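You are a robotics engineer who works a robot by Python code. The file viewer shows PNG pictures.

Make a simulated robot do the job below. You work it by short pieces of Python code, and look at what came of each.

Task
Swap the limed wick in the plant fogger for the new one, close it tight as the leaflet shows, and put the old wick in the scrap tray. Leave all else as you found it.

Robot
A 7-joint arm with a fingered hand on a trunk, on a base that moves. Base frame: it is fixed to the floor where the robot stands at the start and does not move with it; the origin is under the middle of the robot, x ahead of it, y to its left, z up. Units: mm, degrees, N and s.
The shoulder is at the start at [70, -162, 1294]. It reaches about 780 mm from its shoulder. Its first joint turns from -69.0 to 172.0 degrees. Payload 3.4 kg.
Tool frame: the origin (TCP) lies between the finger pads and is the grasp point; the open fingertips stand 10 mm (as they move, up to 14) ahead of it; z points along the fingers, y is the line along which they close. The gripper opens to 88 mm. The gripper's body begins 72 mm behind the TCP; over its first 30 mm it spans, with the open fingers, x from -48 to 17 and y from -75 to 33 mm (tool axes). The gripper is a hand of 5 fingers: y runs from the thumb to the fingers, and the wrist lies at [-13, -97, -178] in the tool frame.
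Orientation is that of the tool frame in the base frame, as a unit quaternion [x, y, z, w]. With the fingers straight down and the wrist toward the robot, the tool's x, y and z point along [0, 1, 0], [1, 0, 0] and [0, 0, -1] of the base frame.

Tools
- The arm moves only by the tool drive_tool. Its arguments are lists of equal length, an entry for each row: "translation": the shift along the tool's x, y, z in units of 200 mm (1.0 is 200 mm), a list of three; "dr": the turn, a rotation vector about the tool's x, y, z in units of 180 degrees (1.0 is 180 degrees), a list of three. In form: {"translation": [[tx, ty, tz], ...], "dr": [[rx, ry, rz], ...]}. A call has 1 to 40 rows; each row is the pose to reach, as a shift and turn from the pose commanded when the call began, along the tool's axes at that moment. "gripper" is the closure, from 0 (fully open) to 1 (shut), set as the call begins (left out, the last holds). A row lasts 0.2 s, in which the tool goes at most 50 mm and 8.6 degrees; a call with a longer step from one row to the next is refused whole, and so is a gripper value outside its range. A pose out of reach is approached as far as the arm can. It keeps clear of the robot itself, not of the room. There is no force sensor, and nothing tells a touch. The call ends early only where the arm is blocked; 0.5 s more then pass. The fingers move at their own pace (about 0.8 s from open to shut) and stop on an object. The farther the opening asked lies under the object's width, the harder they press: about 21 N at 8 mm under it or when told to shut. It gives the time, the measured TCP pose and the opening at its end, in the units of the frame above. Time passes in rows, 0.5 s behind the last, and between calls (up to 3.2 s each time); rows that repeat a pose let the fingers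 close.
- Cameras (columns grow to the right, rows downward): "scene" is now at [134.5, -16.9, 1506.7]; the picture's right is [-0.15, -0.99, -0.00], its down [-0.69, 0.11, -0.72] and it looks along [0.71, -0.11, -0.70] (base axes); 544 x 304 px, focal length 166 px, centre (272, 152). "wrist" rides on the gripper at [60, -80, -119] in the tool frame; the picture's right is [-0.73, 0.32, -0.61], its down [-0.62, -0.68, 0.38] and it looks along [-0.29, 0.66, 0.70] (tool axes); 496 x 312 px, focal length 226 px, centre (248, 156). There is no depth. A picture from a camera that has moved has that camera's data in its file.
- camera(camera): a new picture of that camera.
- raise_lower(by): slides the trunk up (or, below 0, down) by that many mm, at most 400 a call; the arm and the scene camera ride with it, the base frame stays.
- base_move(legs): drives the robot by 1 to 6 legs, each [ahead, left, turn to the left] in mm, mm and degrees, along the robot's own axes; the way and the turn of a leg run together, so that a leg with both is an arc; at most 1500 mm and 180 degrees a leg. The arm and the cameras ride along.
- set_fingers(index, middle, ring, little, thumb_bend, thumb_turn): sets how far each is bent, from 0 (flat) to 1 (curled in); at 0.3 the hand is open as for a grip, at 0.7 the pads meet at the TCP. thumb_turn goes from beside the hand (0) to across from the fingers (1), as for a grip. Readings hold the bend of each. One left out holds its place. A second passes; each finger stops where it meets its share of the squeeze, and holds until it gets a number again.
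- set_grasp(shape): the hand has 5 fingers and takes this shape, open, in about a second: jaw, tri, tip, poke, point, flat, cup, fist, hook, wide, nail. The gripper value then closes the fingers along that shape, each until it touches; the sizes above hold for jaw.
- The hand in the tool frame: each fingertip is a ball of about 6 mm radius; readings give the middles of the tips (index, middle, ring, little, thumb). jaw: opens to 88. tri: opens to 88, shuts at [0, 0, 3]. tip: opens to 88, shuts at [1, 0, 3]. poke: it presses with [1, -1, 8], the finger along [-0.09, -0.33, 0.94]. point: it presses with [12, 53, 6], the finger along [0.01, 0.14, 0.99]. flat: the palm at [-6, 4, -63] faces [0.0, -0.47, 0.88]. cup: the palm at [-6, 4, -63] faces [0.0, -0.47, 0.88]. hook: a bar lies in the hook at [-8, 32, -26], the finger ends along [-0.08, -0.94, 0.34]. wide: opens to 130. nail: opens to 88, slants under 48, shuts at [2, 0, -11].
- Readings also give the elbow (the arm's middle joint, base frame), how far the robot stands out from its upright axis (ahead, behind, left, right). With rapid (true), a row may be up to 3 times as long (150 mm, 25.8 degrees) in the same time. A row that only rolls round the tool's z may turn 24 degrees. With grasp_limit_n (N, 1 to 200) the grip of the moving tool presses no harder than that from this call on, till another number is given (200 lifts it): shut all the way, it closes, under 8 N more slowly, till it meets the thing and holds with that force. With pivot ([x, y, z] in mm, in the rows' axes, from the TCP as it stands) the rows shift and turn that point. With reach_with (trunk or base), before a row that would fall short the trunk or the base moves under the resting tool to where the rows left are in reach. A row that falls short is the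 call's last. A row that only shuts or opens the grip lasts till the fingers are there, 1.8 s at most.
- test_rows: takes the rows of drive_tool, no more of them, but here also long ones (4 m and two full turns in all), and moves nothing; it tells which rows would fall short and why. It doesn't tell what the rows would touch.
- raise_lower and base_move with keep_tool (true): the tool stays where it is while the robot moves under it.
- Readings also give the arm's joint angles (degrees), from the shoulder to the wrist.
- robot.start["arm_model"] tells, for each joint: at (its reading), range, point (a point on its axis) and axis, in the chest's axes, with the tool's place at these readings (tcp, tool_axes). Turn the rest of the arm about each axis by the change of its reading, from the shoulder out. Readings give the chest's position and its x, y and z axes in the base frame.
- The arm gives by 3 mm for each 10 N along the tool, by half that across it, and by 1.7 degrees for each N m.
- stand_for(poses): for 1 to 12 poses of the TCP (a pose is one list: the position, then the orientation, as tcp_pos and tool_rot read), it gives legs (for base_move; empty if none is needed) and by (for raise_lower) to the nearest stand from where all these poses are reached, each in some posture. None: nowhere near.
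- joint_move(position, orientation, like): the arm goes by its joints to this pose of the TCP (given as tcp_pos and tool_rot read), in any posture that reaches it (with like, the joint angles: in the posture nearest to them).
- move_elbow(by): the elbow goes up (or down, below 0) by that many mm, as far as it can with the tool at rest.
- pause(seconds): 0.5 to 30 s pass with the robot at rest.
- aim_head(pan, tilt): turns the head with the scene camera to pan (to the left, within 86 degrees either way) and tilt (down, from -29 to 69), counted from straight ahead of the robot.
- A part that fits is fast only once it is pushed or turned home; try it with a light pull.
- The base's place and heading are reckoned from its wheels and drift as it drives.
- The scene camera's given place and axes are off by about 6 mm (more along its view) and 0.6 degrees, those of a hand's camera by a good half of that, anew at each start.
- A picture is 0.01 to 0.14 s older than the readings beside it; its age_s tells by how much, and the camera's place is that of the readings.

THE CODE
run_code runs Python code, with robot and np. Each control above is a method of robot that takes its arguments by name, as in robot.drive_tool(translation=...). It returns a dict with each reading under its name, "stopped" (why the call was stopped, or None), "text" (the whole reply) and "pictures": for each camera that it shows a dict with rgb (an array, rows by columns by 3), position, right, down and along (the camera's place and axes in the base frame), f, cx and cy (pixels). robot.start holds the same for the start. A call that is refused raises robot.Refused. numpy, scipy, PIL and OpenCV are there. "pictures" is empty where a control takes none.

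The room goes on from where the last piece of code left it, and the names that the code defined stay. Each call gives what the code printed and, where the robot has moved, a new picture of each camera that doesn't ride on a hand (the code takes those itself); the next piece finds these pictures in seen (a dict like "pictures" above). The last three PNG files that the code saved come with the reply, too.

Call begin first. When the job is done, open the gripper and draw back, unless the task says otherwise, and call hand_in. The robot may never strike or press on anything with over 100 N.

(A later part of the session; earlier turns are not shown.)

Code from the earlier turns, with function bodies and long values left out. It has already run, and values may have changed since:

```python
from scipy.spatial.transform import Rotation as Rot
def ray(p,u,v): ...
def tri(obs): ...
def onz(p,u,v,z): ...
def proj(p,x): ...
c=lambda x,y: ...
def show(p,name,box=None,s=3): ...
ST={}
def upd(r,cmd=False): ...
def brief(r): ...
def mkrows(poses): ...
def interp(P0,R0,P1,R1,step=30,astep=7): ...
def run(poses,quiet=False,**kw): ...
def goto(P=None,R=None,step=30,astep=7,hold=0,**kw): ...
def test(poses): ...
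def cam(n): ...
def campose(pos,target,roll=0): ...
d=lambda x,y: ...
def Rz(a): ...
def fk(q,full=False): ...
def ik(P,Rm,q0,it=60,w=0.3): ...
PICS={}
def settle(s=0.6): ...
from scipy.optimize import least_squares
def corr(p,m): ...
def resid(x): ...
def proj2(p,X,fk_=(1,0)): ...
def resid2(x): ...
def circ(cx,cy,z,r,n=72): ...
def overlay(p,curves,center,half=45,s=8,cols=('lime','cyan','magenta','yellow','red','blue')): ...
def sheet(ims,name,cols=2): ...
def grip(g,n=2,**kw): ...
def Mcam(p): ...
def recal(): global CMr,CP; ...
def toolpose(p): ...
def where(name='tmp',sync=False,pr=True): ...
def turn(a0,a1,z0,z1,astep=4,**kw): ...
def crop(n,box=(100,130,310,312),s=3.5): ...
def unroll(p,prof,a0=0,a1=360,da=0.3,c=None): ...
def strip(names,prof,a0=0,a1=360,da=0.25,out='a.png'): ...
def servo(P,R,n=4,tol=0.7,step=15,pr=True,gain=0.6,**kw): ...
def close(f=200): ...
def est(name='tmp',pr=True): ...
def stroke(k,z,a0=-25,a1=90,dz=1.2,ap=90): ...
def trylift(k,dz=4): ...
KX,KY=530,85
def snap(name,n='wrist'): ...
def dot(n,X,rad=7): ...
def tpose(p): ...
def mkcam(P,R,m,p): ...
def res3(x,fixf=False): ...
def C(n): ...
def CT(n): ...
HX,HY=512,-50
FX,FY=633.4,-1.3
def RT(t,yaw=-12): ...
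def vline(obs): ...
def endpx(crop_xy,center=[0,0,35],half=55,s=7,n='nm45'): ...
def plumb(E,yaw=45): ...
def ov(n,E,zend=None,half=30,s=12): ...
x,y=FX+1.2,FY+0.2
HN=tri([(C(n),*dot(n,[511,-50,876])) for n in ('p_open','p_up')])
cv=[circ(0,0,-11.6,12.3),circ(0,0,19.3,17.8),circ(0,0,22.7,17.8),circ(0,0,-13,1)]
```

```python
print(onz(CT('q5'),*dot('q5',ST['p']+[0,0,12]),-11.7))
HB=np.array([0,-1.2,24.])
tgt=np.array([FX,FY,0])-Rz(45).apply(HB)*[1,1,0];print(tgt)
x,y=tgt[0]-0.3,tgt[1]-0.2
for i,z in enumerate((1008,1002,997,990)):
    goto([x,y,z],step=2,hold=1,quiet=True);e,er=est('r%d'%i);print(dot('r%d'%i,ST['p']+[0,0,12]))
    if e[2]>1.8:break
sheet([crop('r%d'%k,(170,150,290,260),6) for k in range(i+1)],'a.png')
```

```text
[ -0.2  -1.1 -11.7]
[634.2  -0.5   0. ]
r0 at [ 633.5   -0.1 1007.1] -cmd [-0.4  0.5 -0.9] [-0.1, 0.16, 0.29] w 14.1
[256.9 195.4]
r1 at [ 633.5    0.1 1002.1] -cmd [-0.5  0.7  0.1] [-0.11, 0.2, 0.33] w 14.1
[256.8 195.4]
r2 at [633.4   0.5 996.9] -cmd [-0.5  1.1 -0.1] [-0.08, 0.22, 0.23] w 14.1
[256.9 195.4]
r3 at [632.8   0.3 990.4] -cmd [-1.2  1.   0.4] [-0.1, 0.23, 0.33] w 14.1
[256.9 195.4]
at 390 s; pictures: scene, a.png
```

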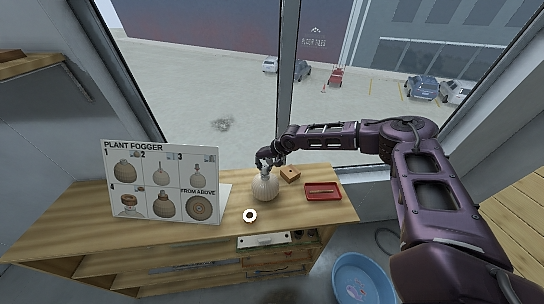

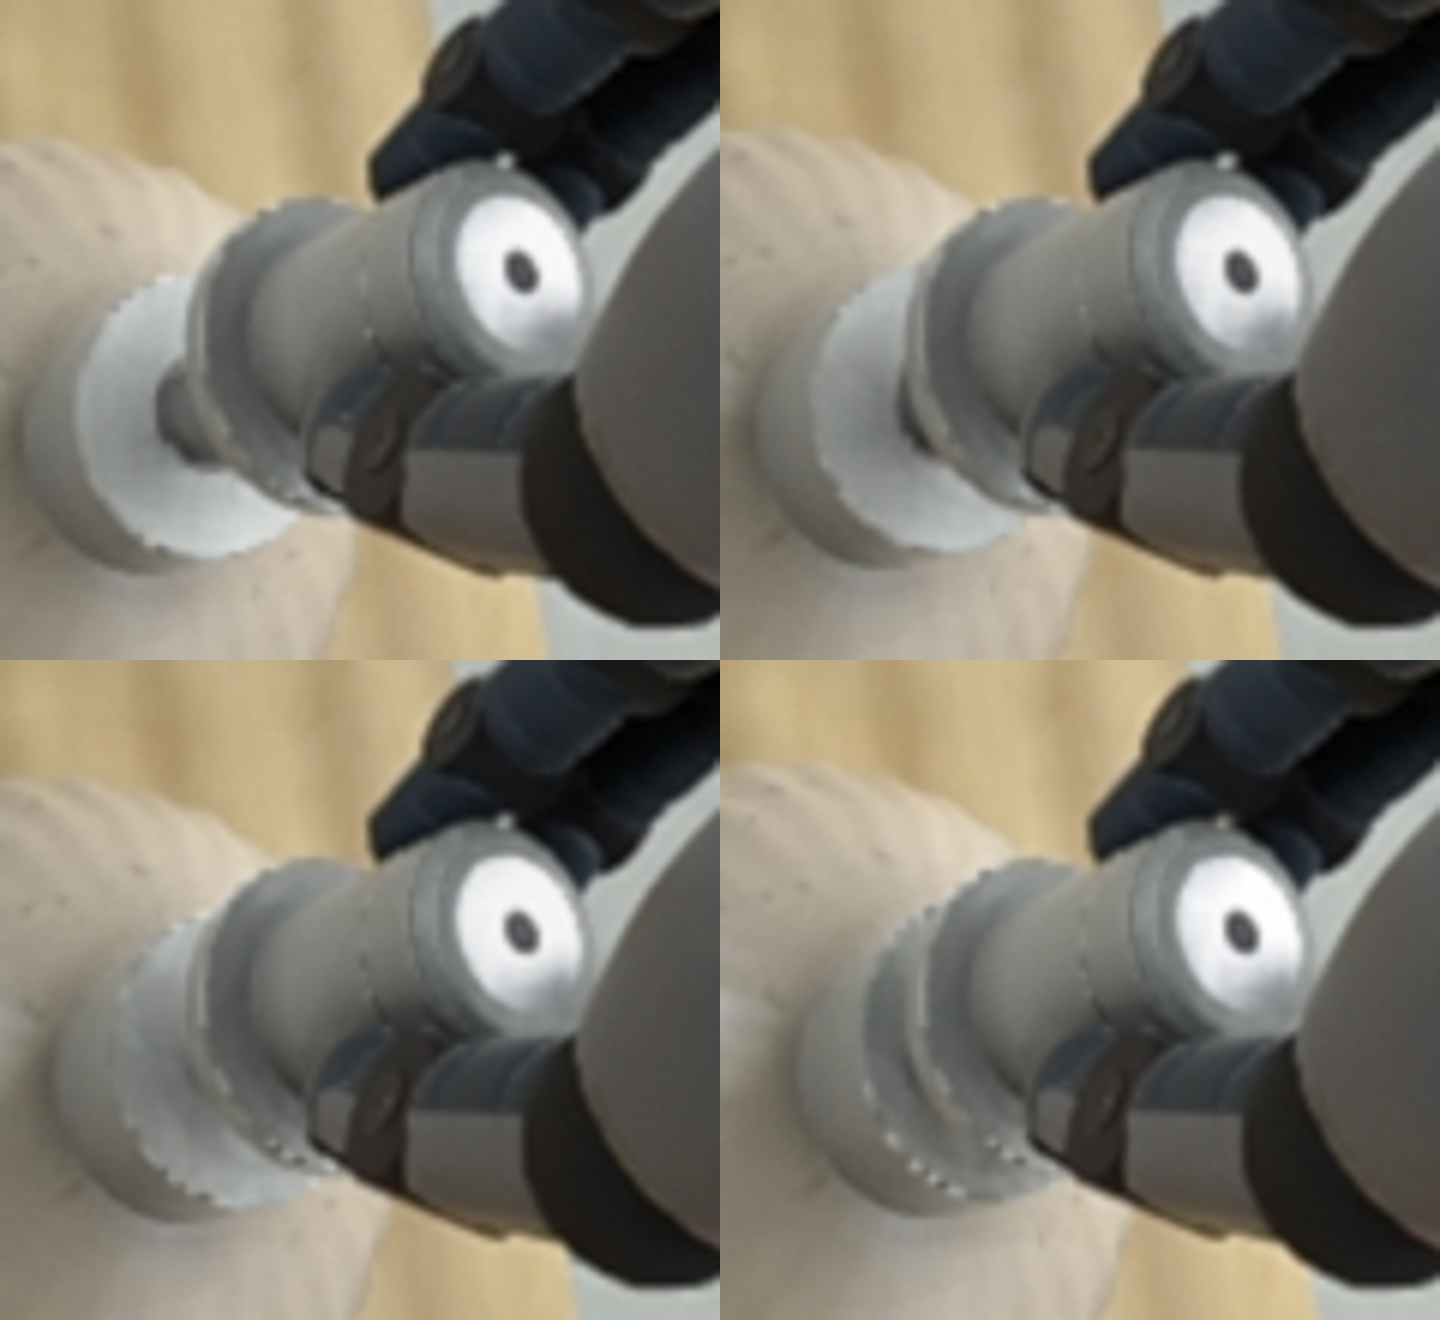

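```python
x,y=x+0.5,y-0.6
for i,z in enumerate((981,977,975,973.5,972)):
    goto([x,y,z],step=2,hold=1,quiet=True);e,er=est('rr%d'%i);print(dot('rr%d'%i,ST['p']+[0,0,12]))
    if e[2]>1.8:break
cv=[circ(FX,FY,986.3,12.3),circ(FX,FY,952,18.7),circ(FX,FY,937,19)]
sheet([overlay(C(n),cv,[FX,FY,965],half=50,s=7) for n in ('h5','rr%d'%i)],'b.png')
```

```text
rr0 at [633.1  -1.  981.3] -cmd [-1.4  0.2  0.3] [-0.11, 0.14, 0.27] w 14.1
[256.9 195.4]
rr1 at [631.9  -1.4 977.8] -cmd [-2.6 -0.1  0.8] [-0.04, 0.23, 0.24] w 14.9
[257.3 195.8]
rr2 at [633.2  -1.4 978. ] -cmd [-1.2 -0.2  3. ] [-0.02, 0.08, 0.27] w 15.3
[257.9 196.3]
at 393 s; pictures: scene, b.png
```

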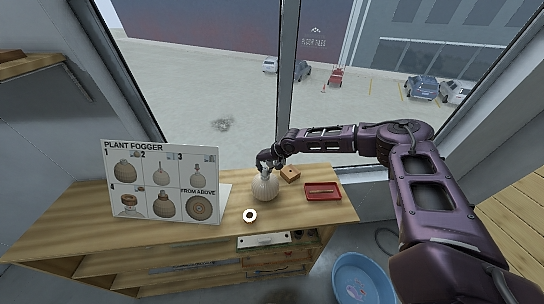

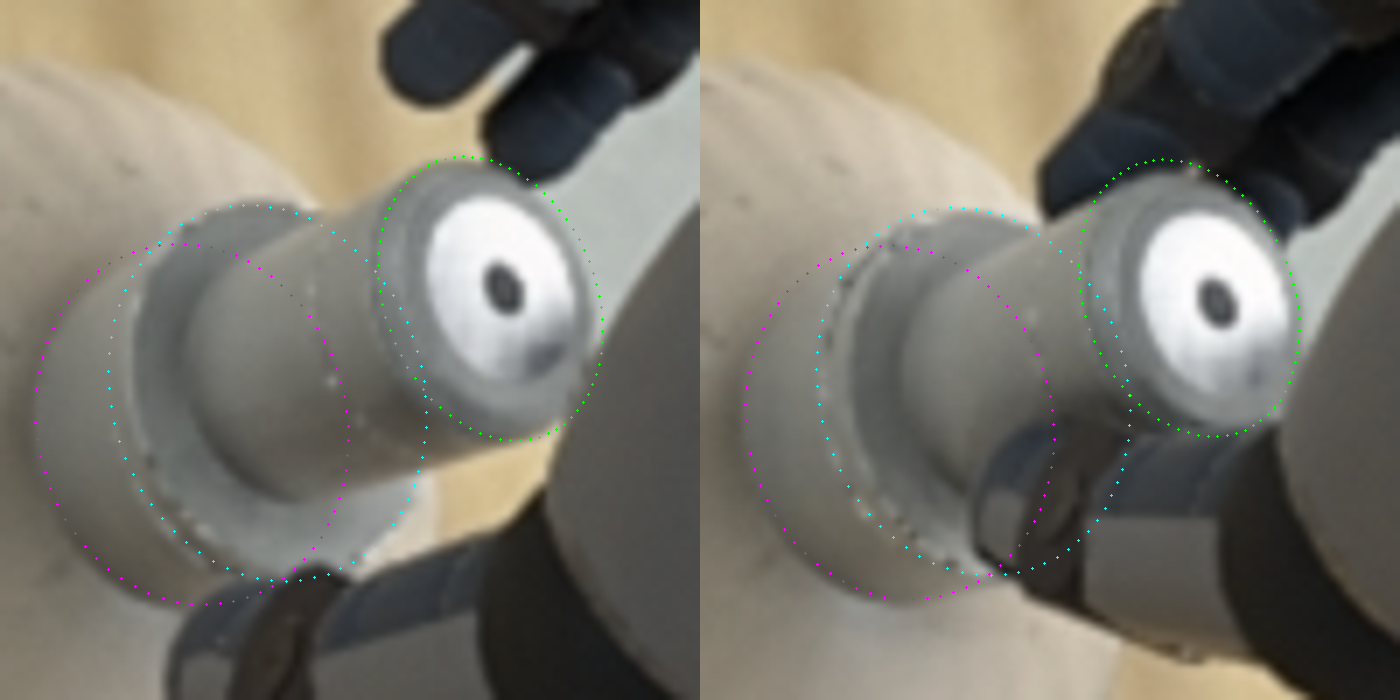

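```python
goto([x,y,977],step=2,quiet=True)
grip(0.65,n=3);grip(0.45,n=2);est('rs0')
goto([x,y,1025],step=10,hold=1,quiet=True);est('rs1')
goto([570,-75,990],Rot.from_euler('y',-30,degrees=True)*Rz(15),hold=1,quiet=True);est('rs2')
cv=[circ(FX,FY,986.3,12.3),circ(FX,FY,952,18.7),circ(FX,FY,937,19)]
sheet([overlay(C(n),cv,[FX,FY,965],half=45,s=8) for n in ('h2','rs2','h3','rs1')],'b.png')
for n in ('rs0','rs1'): print(onz(C(n),*dot(n,[FX,FY,988]),987.8))
```

```text
g 0.65 w 29.8 tips [[6.8, 20.6, 4.1], [-6.7, 21.7, 2.6], [-21.3, -5.2, -47.7], [-30.4, -6.8, -52.4], [0.5, -21.8, 3.7]] bend [0.56, 0.56, 0.96, 0.97, 0.57, 1.0] None
g 0.45 w 48.5 tips [[6.4, 29.8, 4.9], [-7.3, 30.5, 3.0], [-20.9, -6.8, -46.5], [-30.4, -6.8, -52.4], [0.8, -31.1, 2.7]] bend [0.48, 0.48, 0.95, 0.96, 0.48, 1.0] None
rs0 at [633.5  -1.2 978.3] -cmd [-0.9  0.   1.3] [-0.1, 0.14, 0.27] w 48.5
rs1 at [ 633.6   -0.6 1025. ] -cmd [-0.8  0.7 -0. ] [-0.05, 0.2, 0.27] w 48.5
rs2 at [568.7 -74.7 990. ] -cmd [-1.3  0.3 -0. ] [-0.11, 0.17, 0.14] w 48.5
[634.   -2.4 987.8]
[633.2  -2.1 987.8]
at 399 s; pictures: scene, b.png
```

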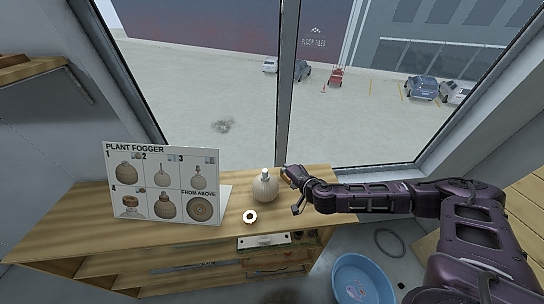

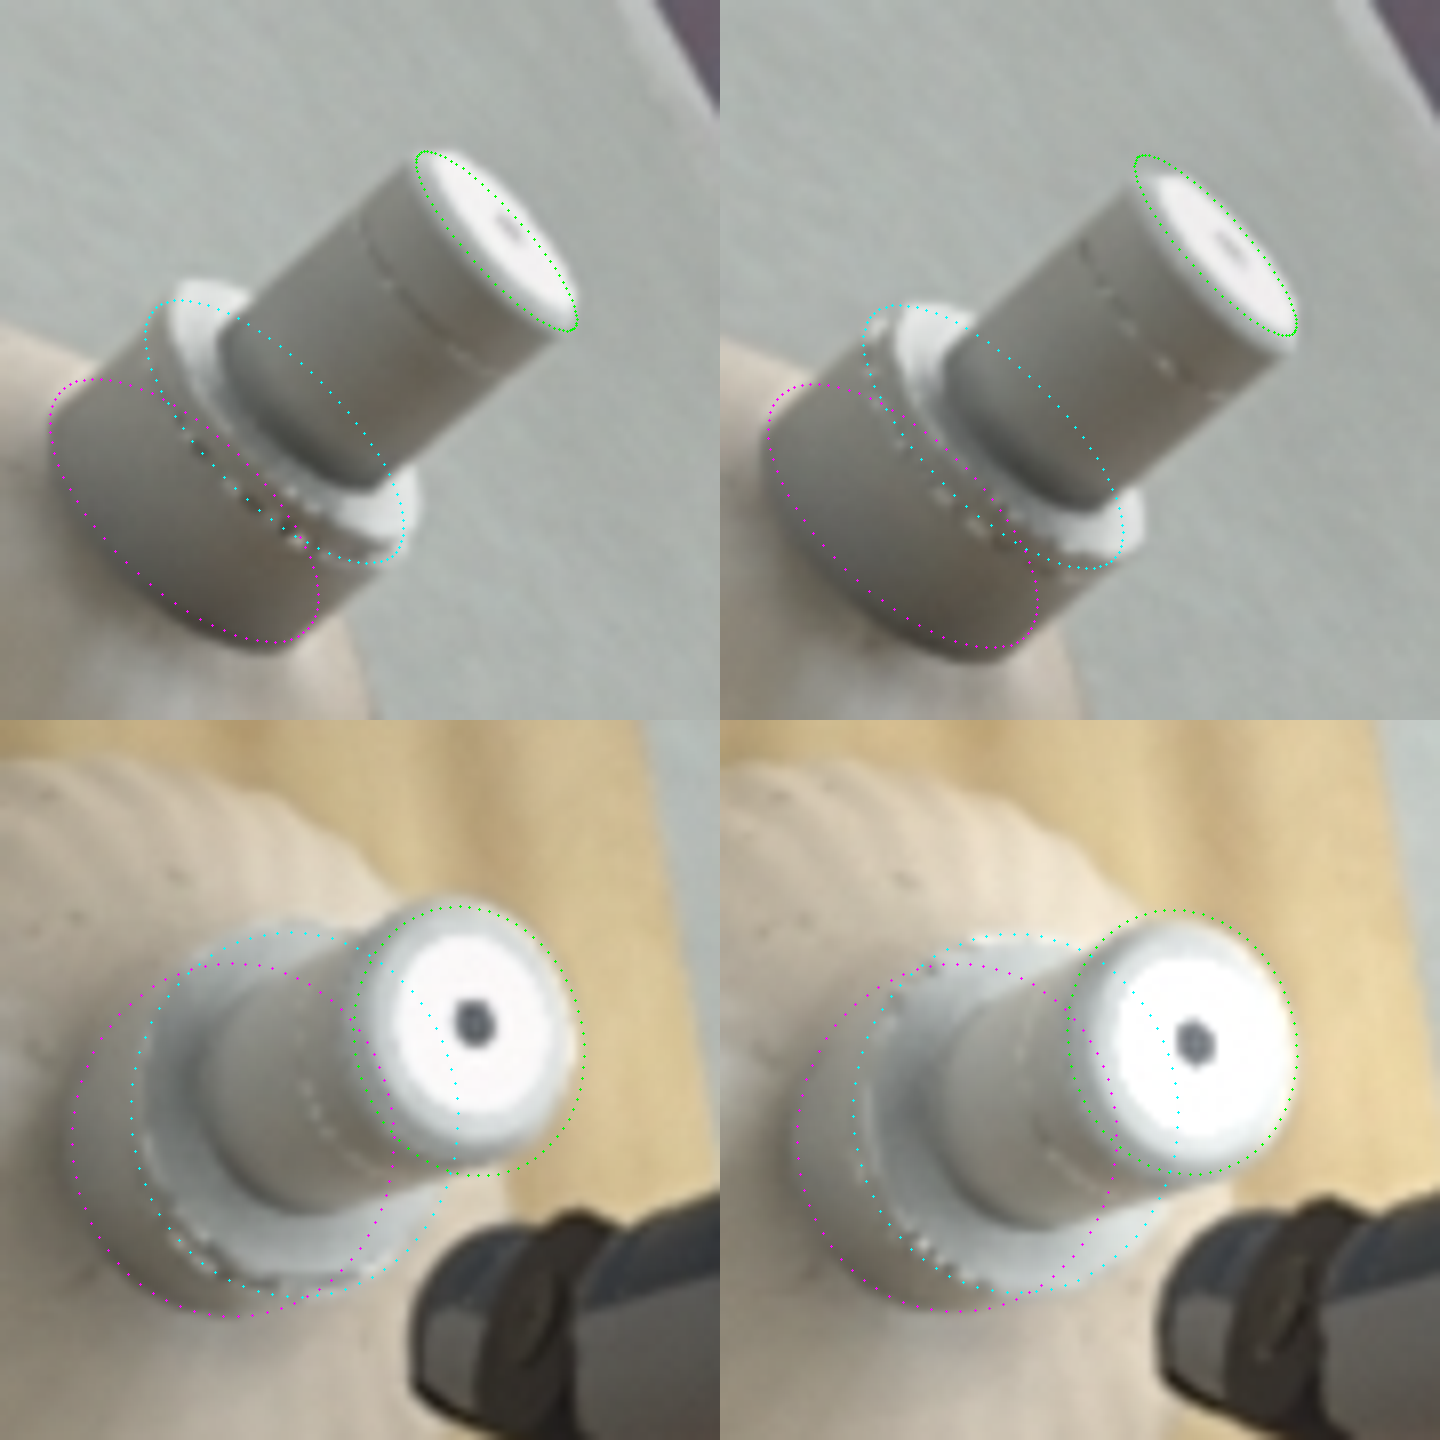

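```python
goto([540,-20,1030],Rz(45),quiet=True,gripper=0.15)
goto([KX,KY,1000],Rz(45),step=20,quiet=True)
goto([KX,KY,900],Rz(45),step=20,hold=1,quiet=True);est('kk0')
goto([KX,KY,851],Rz(45),step=10,hold=1,quiet=True);est('kk1')
cv=[circ(0,0,-8.5,25.3),circ(0,0,-8.5,13.7),circ(0,0,11,26)]
cw=[circ(528.2,84.4,859.5,25.3),circ(528.2,84.4,859.5,13.7),circ(528.2,84.4,840,26)]
sheet([overlay(CT('k_open'),cv,[0,0,3],half=60,s=6),overlay(CT('kk1'),cv,[0,0,3],half=60,s=6),overlay(C('kk0'),cw,[528,84,850],half=60,s=6),overlay(CT('u3'),cv,[0,0,3],half=60,s=6)],'a.png')
```

```text
kk0 at [528.7  84.7 899.9] -cmd [-1.3 -0.3 -0.1] [-0.01, 0.24, 0.16] w 76.3
kk1 at [528.7  85.  850.7] -cmd [-1.3 -0.  -0.3] [-0.02, 0.2, 0.13] w 76.3
at 406 s; pictures: scene, a.png
```

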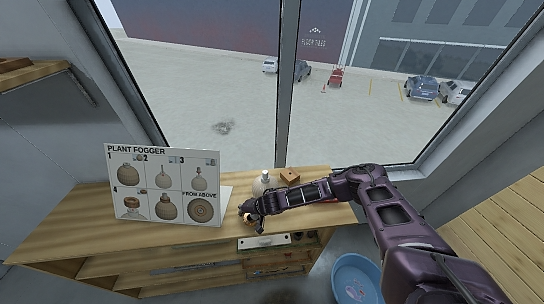

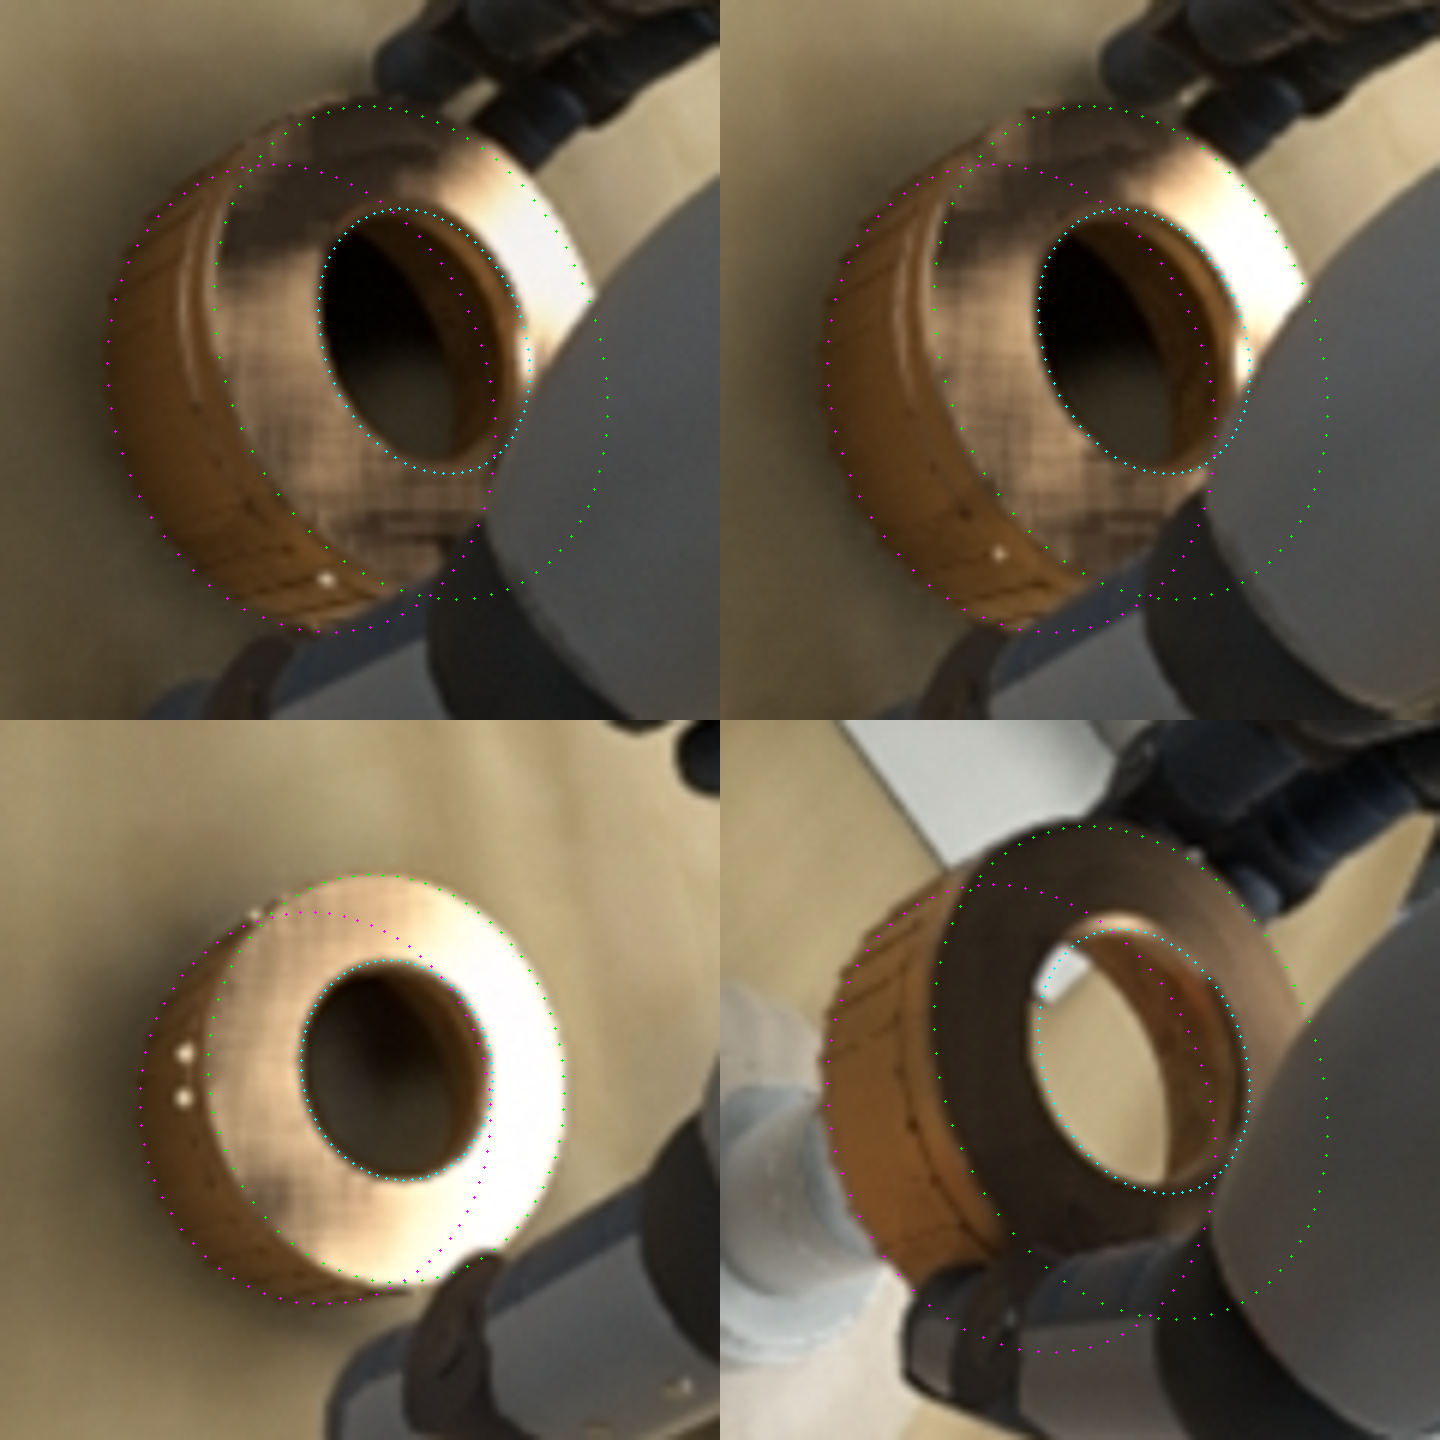

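```python
close(14);est('kk2')
goto([KX,KY,875],step=6,quiet=True)
goto([KX,KY,1030],step=20,quiet=True)
goto([FX,FY,1030],Rz(90),step=15,astep=5,hold=1,quiet=True);est('kk3')
goto([FX,FY,1005],step=5,hold=1,quiet=True);est('kk4')
sheet([overlay(CT(n),cv,[0,0,3],half=60,s=6) for n in ('kk2','kk3','kk4','u2')],'a.png')
```

```text
g 1.0 w 42.4 tips [[7.6, 26.1, 2.9], [-7.4, 25.3, 3.4], [-20.4, -4.4, -54.0], [-30.1, -6.4, -57.9], [1.1, -30.6, 2.8]] bend [0.52, 0.53, 1.0, 1.0, 0.49, 1.0] None
kk2 at [528.8  85.1 850.5] -cmd [-1.2  0.1 -0.5] [-0.02, 0.2, 0.13] w 42.4
kk3 at [ 632.6   -1.  1029.3] -cmd [-0.8  0.3 -0.7] [-0.11, 0.25, 0.05] w 41.7
kk4 at [ 632.3   -2.1 1005. ] -cmd [-1.1 -0.8 -0. ] [-0.19, 0.21, 0.0] w 41.0
at 418 s; pictures: scene, a.png
```

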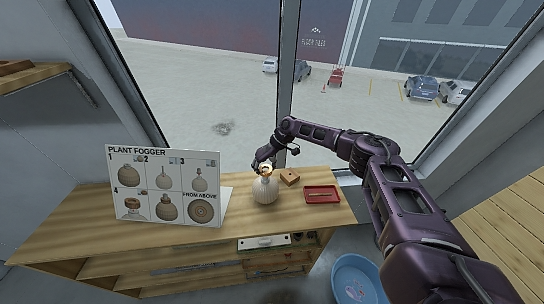

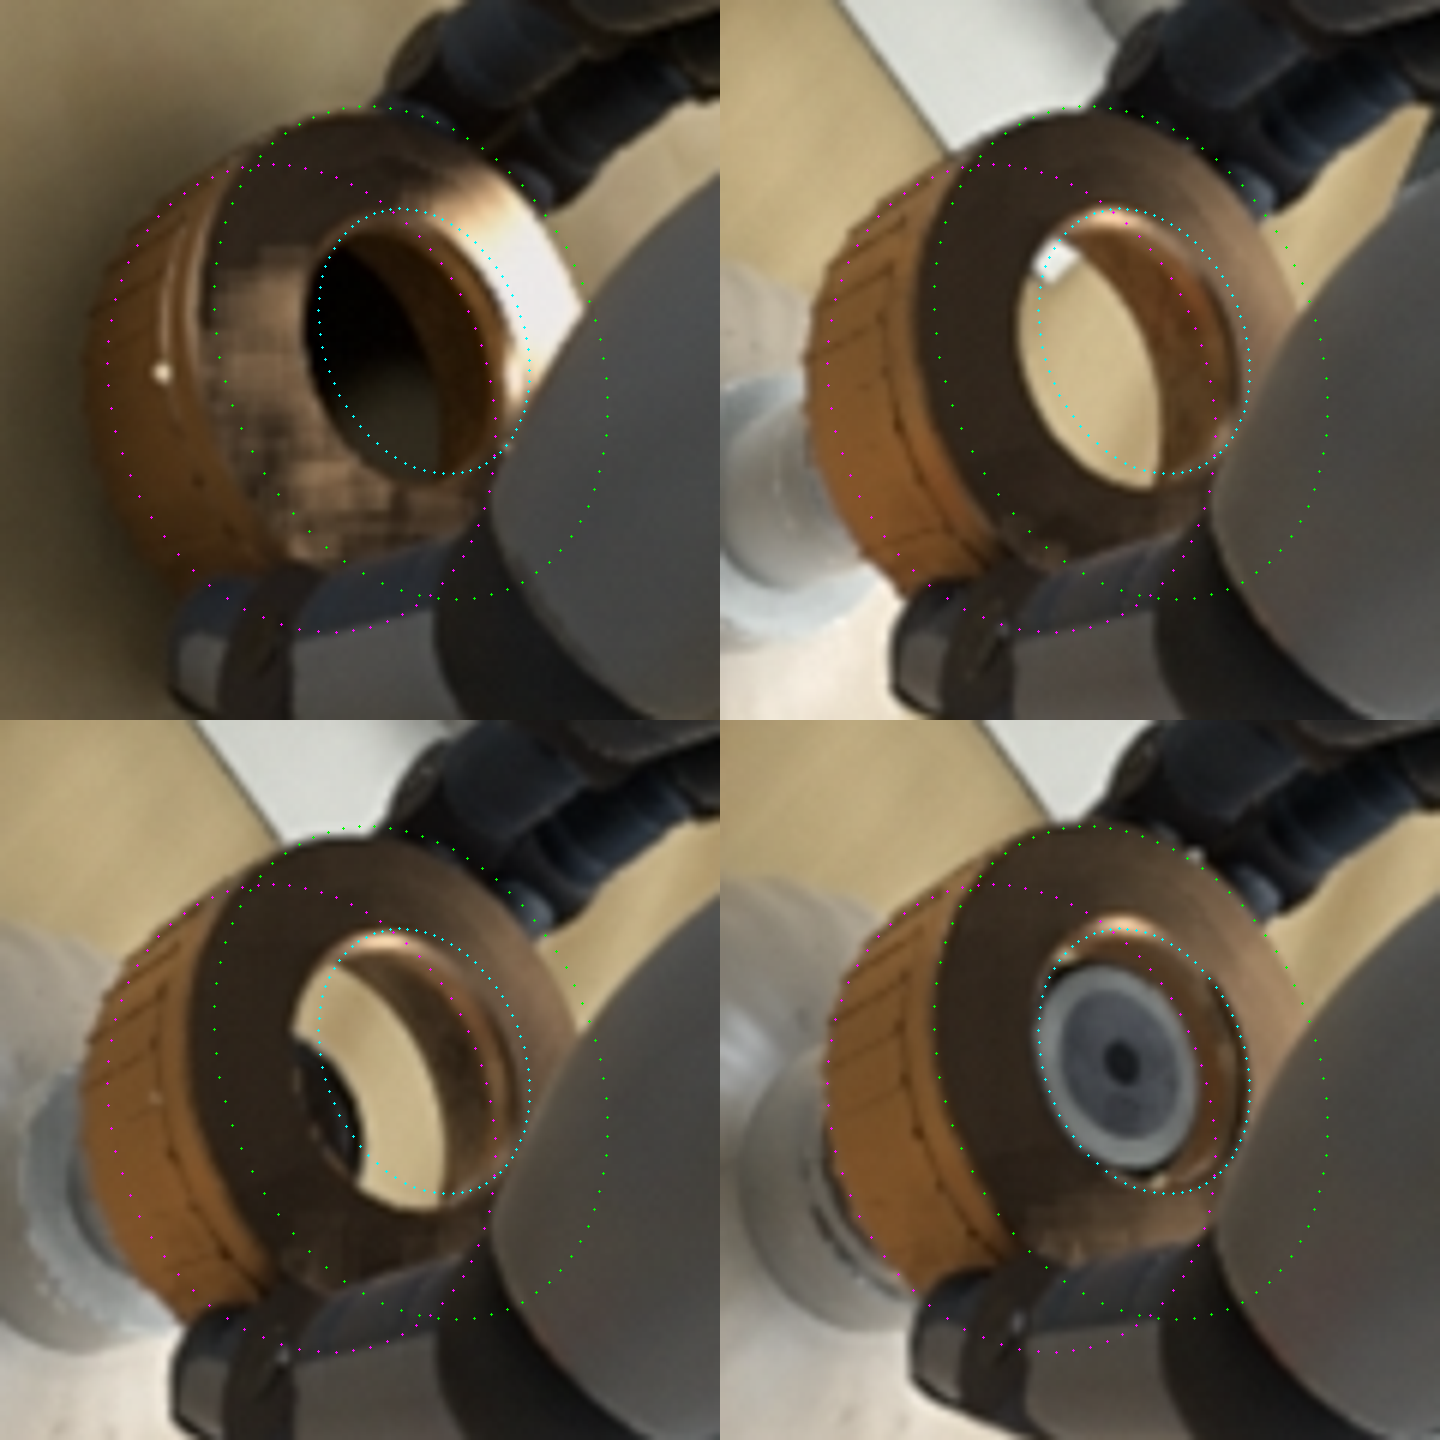

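```python
u0=proj(CT('kk4'),[0,0,3]);o=np.array([int(u0[0]-60),int(u0[1]-60)])
# edge points of the hole and of the outer top rim, read from the enlarged picture
hole=[(293,1040),(305,985),(335,945),(385,931),(450,960),(497,1030),(515,1100),(500,1170),(455,1206),(420,1211),(360,1187),(318,1130)]
rim=[(187,1050),(200,960),(240,885),(300,845),(360,838),(430,860),(500,915),(550,980),(200,1140),(240,1225)]
def fitc(x):
    out=[]
    for pts_,r_ in ((hole,x[3]),(rim,x[4])):
        for a,b in pts_:
            X=onz(CT('kk4'),*(o+np.array([a,b-720])/6),x[2]);out.append(np.hypot(X[0]-x[0],X[1]-x[1])-r_)
    return np.r_[out,(x[2]+8.5)*3]
f=least_squares(fitc,[0,0,-8.5,13.7,25]);print(f.x,f.fun.std())
print(ST['r']['fingertips'])
CO=np.r_[f.x[:2],0]
cv2_=[circ(CO[0],CO[1],-8.5,f.x[4]),circ(CO[0],CO[1],-8.5,f.x[3]),circ(CO[0],CO[1],11,26)]
sheet([overlay(CT(n),cv2_,[0,0,3],half=60,s=7) for n in ('kk4',)],'a.png',cols=1)
```

```text
[ 1.8 -2.9 -8.5 14.1 25.1] 0.32362052863451346
[[6.5, 24.8, 4.0], [-6.1, 24.4, 3.8], [-22.1, -3.2, -54.8], [-31.1, -4.0, -59.2], [-0.2, -32.2, 3.3]]
at 418 s; pictures: a.png
```

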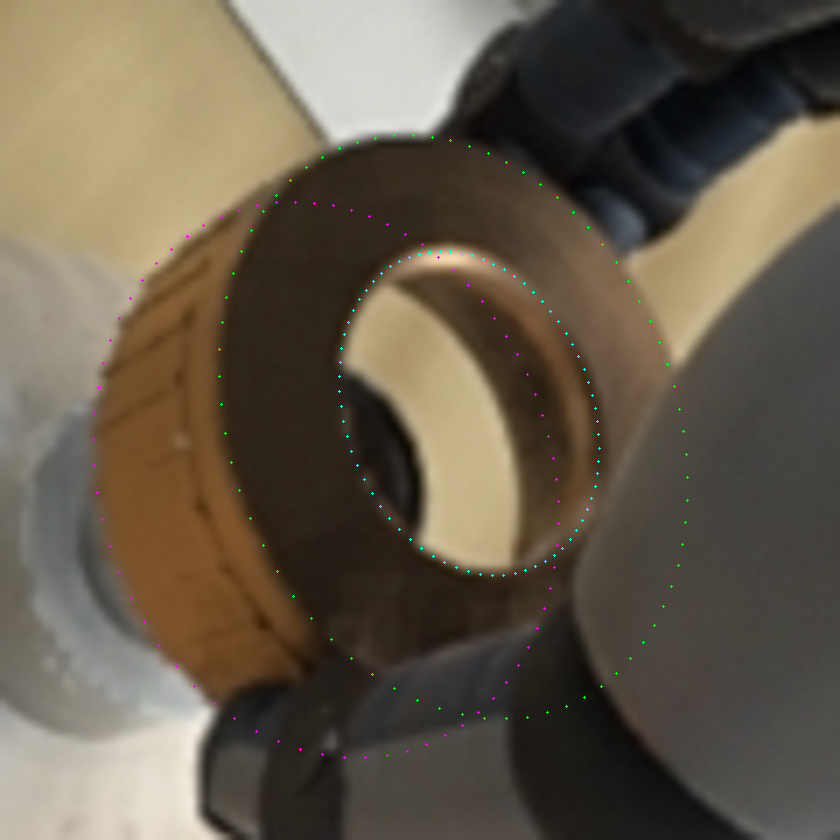

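```python
CO=np.array([1.6,-3.1,0])
def cpos(z,a,c=None):
    c=(FX,FY) if c is None else c
    return np.array([c[0],c[1],z])-Rz(a).apply(CO)
cc=(634.3,-1.8)
goto(cpos(1002,90,cc),step=2,quiet=True)
goto(cpos(987,90,cc),step=2,hold=1,quiet=True);est('kk5')
print(ST['r']['fingertips'])
sheet([overlay(CT(n),cv2_ if n!='u2' else cv,[0,0,3],half=60,s=6) for n in ('kk5','u2')],'a.png')
for n in ('kk5','u2'):
    P_,R_=tpose(PICS[n]);print(n,onz(CT(n),*dot(n,[FX,FY,988]),P_[2]-987.8))
```

```text
kk5 at [634.7   2.6 986.5] -cmd [-1.2  1.3 -0.5] [-0.21, 0.21, -0.03] w 41.0
[[5.9, 24.6, 4.3], [-7.6, 25.2, 2.9], [-22.1, -3.2, -54.8], [-31.1, -4.0, -59.2], [-0.8, -32.2, 3.3]]
kk5 [-2.3 -0.1 -1.3]
u2 [-0.2  1.1 -3.2]
at 421 s; pictures: scene, a.png
```

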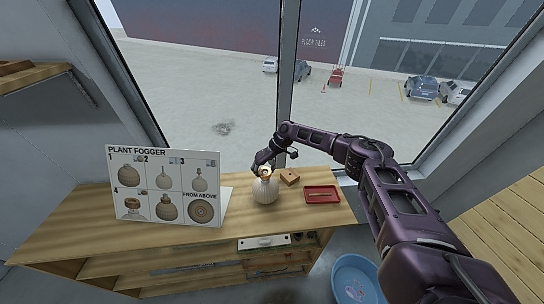

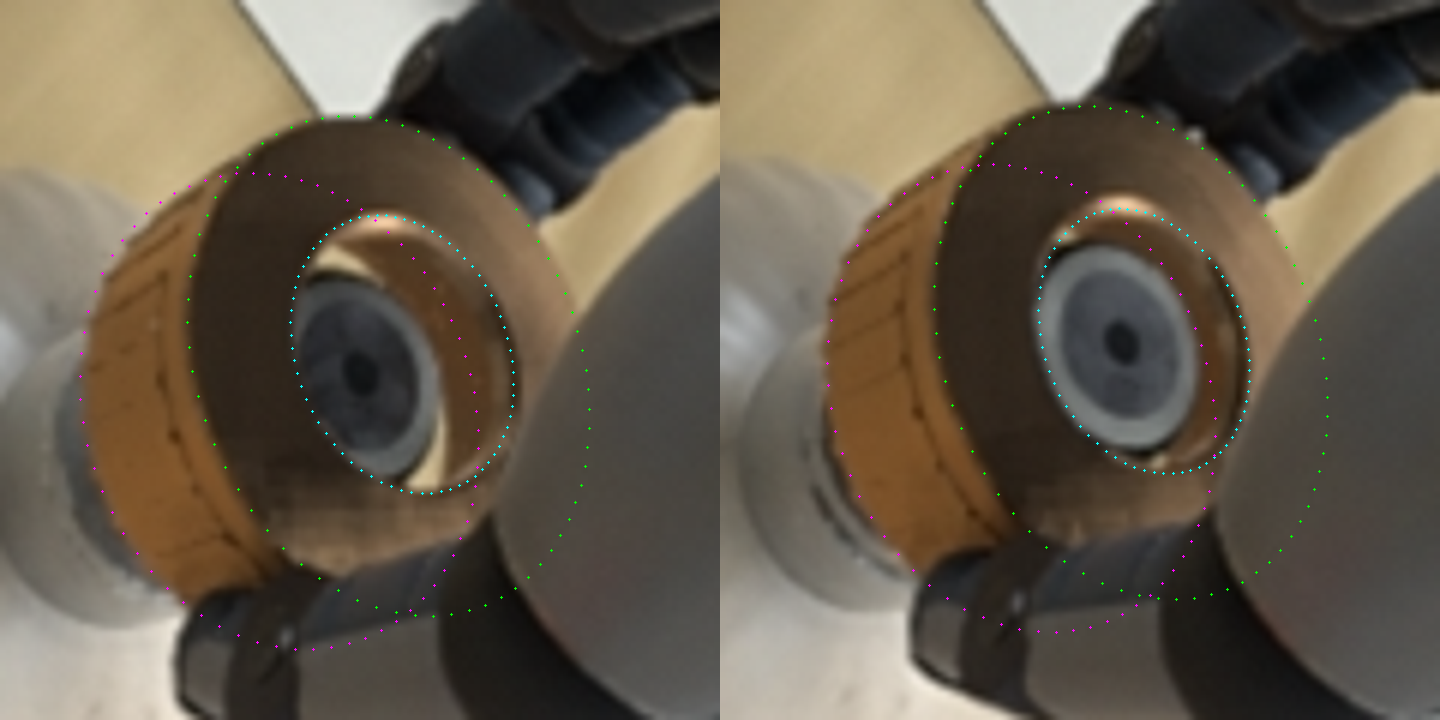

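```python
a=onz(CT('kk5'),*(o+np.array([362,373])/6),-1.3);print(a,onz(CT('u2'),*(o+np.array([401,343])/6),-3.2))
d=Rz(90).apply((a-CO)*[1,1,0]);print(d)
cc=(cc[0]+0.7*d[0],cc[1]+0.7*d[1])
goto(cpos(984,90,cc),step=1.5,hold=1,quiet=True);est('kk6')
goto(cpos(979,90,cc),step=1.5,hold=1,quiet=True);est('kk7')
sheet([overlay(CT(n),cv2_,[0,0,3],half=60,s=6) for n in ('kk6','kk7')],'a.png')
```

```text
[ 1.9 -3.7 -1.3] [-0.   1.  -3.2]
[-0.3 -0.6  0. ]
kk6 at [633.4   1.  984.8] -cmd [-2.3  0.1  0.8] [-0.19, 0.21, -0.03] w 41.0
kk7 at [634.5  -0.  977.7] -cmd [-1.2 -0.9 -1.3] [-0.25, 0.25, -0.06] w 41.0
at 423 s; pictures: scene, a.png
```

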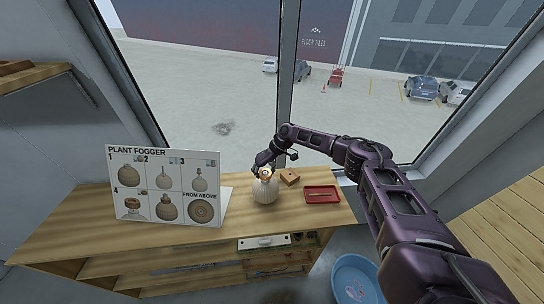

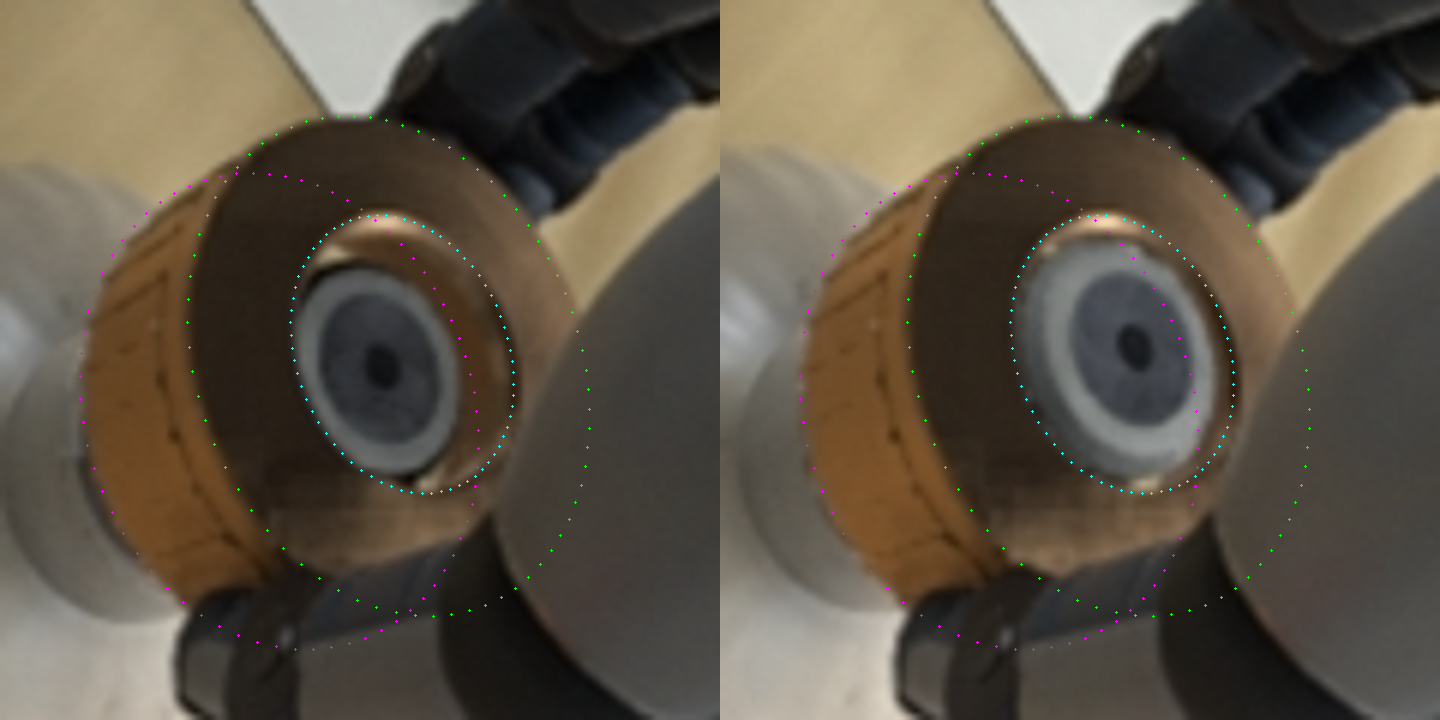

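```python
cc=(634.5,-1.7)
for i,z in enumerate((970,965,962,959.5,958,956.5,955,953.5)):
    goto(cpos(z,90,cc),step=1.5,hold=1,quiet=True);e,er=est('kd%d'%i)
    if e[2]>1.8:break
sheet([overlay(CT(n),cv2_,[0,0,3],half=60,s=6) for n in ('kd0','kd%d'%i)]+[overlay(CT(n),cv,[0,0,3],half=60,s=6) for n in ('s7','s6')],'a.png')
```

```text
kd0 at [634.7   1.1 969.8] -cmd [-1.4 -0.3 -0.2] [-0.19, 0.25, -0.08] w 41.0
kd1 at [634.5   1.1 965.2] -cmd [-1.6 -0.3  0.2] [-0.2, 0.25, -0.06] w 40.8
kd2 at [635.2   2.  961.9] -cmd [-0.9  0.6 -0.1] [-0.25, 0.2, -0.08] w 40.9
kd3 at [635.7   1.8 959.4] -cmd [-0.4  0.4 -0.1] [-0.26, 0.22, -0.04] w 40.9
kd4 at [635.4   2.1 957.1] -cmd [-0.7  0.7 -0.9] [-0.2, 0.25, -0.04] w 40.7
kd5 at [635.4   2.2 956.8] -cmd [-0.7  0.8  0.3] [-0.1, 0.22, -0.05] w 40.7
kd6 at [635.6   1.9 956.7] -cmd [-0.5  0.5  1.7] [-0.11, 0.13, 0.01] w 40.9
kd7 at [635.2   1.8 955.9] -cmd [-0.9  0.4  2.4] [-0.11, 0.11, -0.1] w 40.9
at 430 s; pictures: scene, a.png
```

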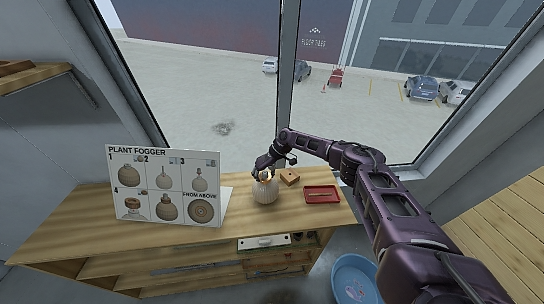

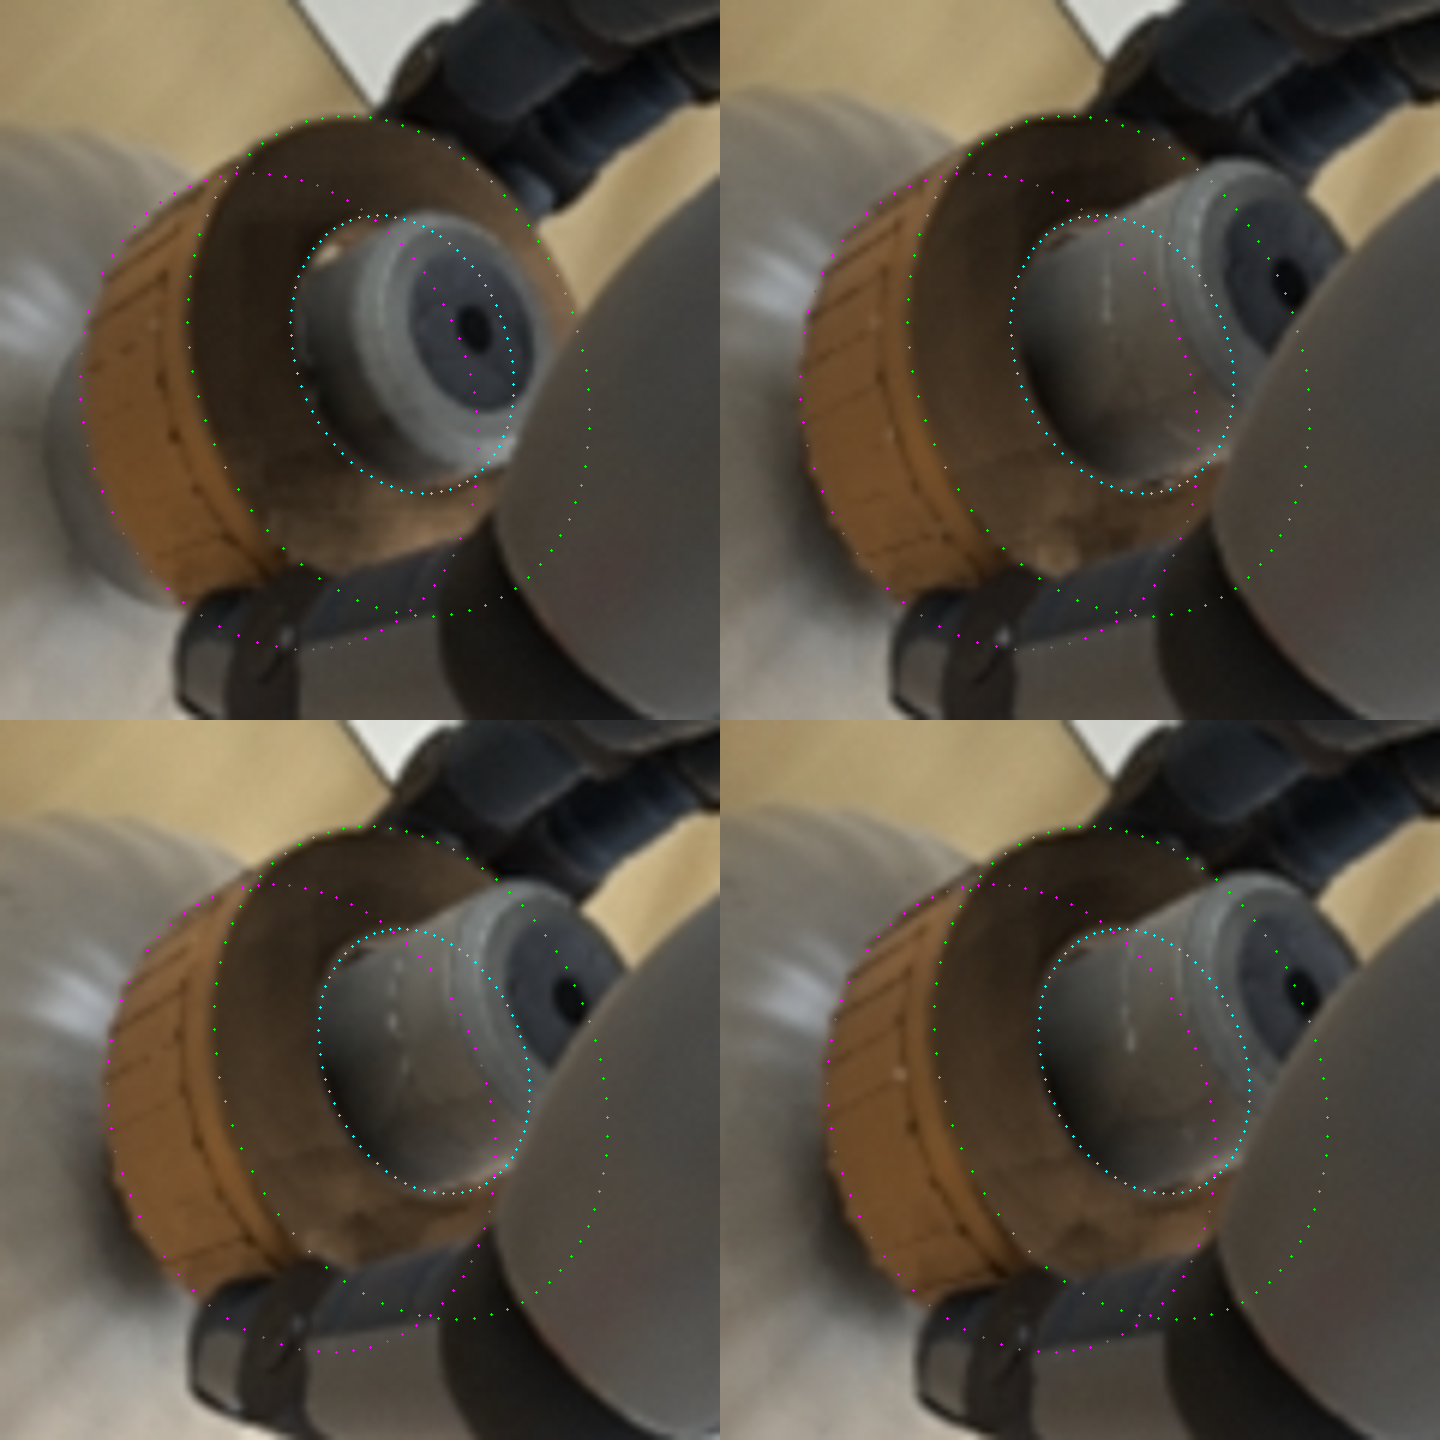

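```python
def turn2(a0,a1,z0,z1,c0,c1=None,astep=4,**kw):
    c1=c0 if c1 is None else c1
    n=max(1,int(np.ceil(abs(a1-a0)/astep)))
    ps=[(cpos(z0+(z1-z0)*k/n,a0+(a1-a0)*k/n,np.array(c0)+(np.array(c1)-c0)*k/n),Rz(a0+(a1-a0)*k/n)) for k in range(1,n+1)]
    return run(ps+[ps[-1]],**kw)
goto(cpos(954.8,90,cc),step=2,quiet=True)
turn2(90,30,954.8,954.2,cc,(633.9,-1.5),quiet=True);est('T1a')
turn2(30,-25,954.2,953.6,(633.9,-1.5),quiet=True);est('T1')
goto(ST['cp']+[0,0,5.5],step=2,hold=2,quiet=True);e,er=est('T1l')
goto(ST['cp']-[0,0,4],step=2,hold=1,quiet=True)
sheet([crop(n) for n in ('kd7','T1a','T1','T1l')],'a.png')
```

```text
T1a at [636.2  -0.9 956.4] -cmd [-1.1  0.5  2.2] [-0.29, -0.08, 0.24] w 40.8
T1 at [635.9  -4.2 955. ] -cmd [-0.1  0.1  1.4] [-0.35, -0.13, 0.31] w 40.7
T1l at [635.3  -5.1 956.3] -cmd [-0.7 -0.8 -2.8] [-0.37, 0.07, 0.37] w 40.4
at 439 s; pictures: scene, a.png
```

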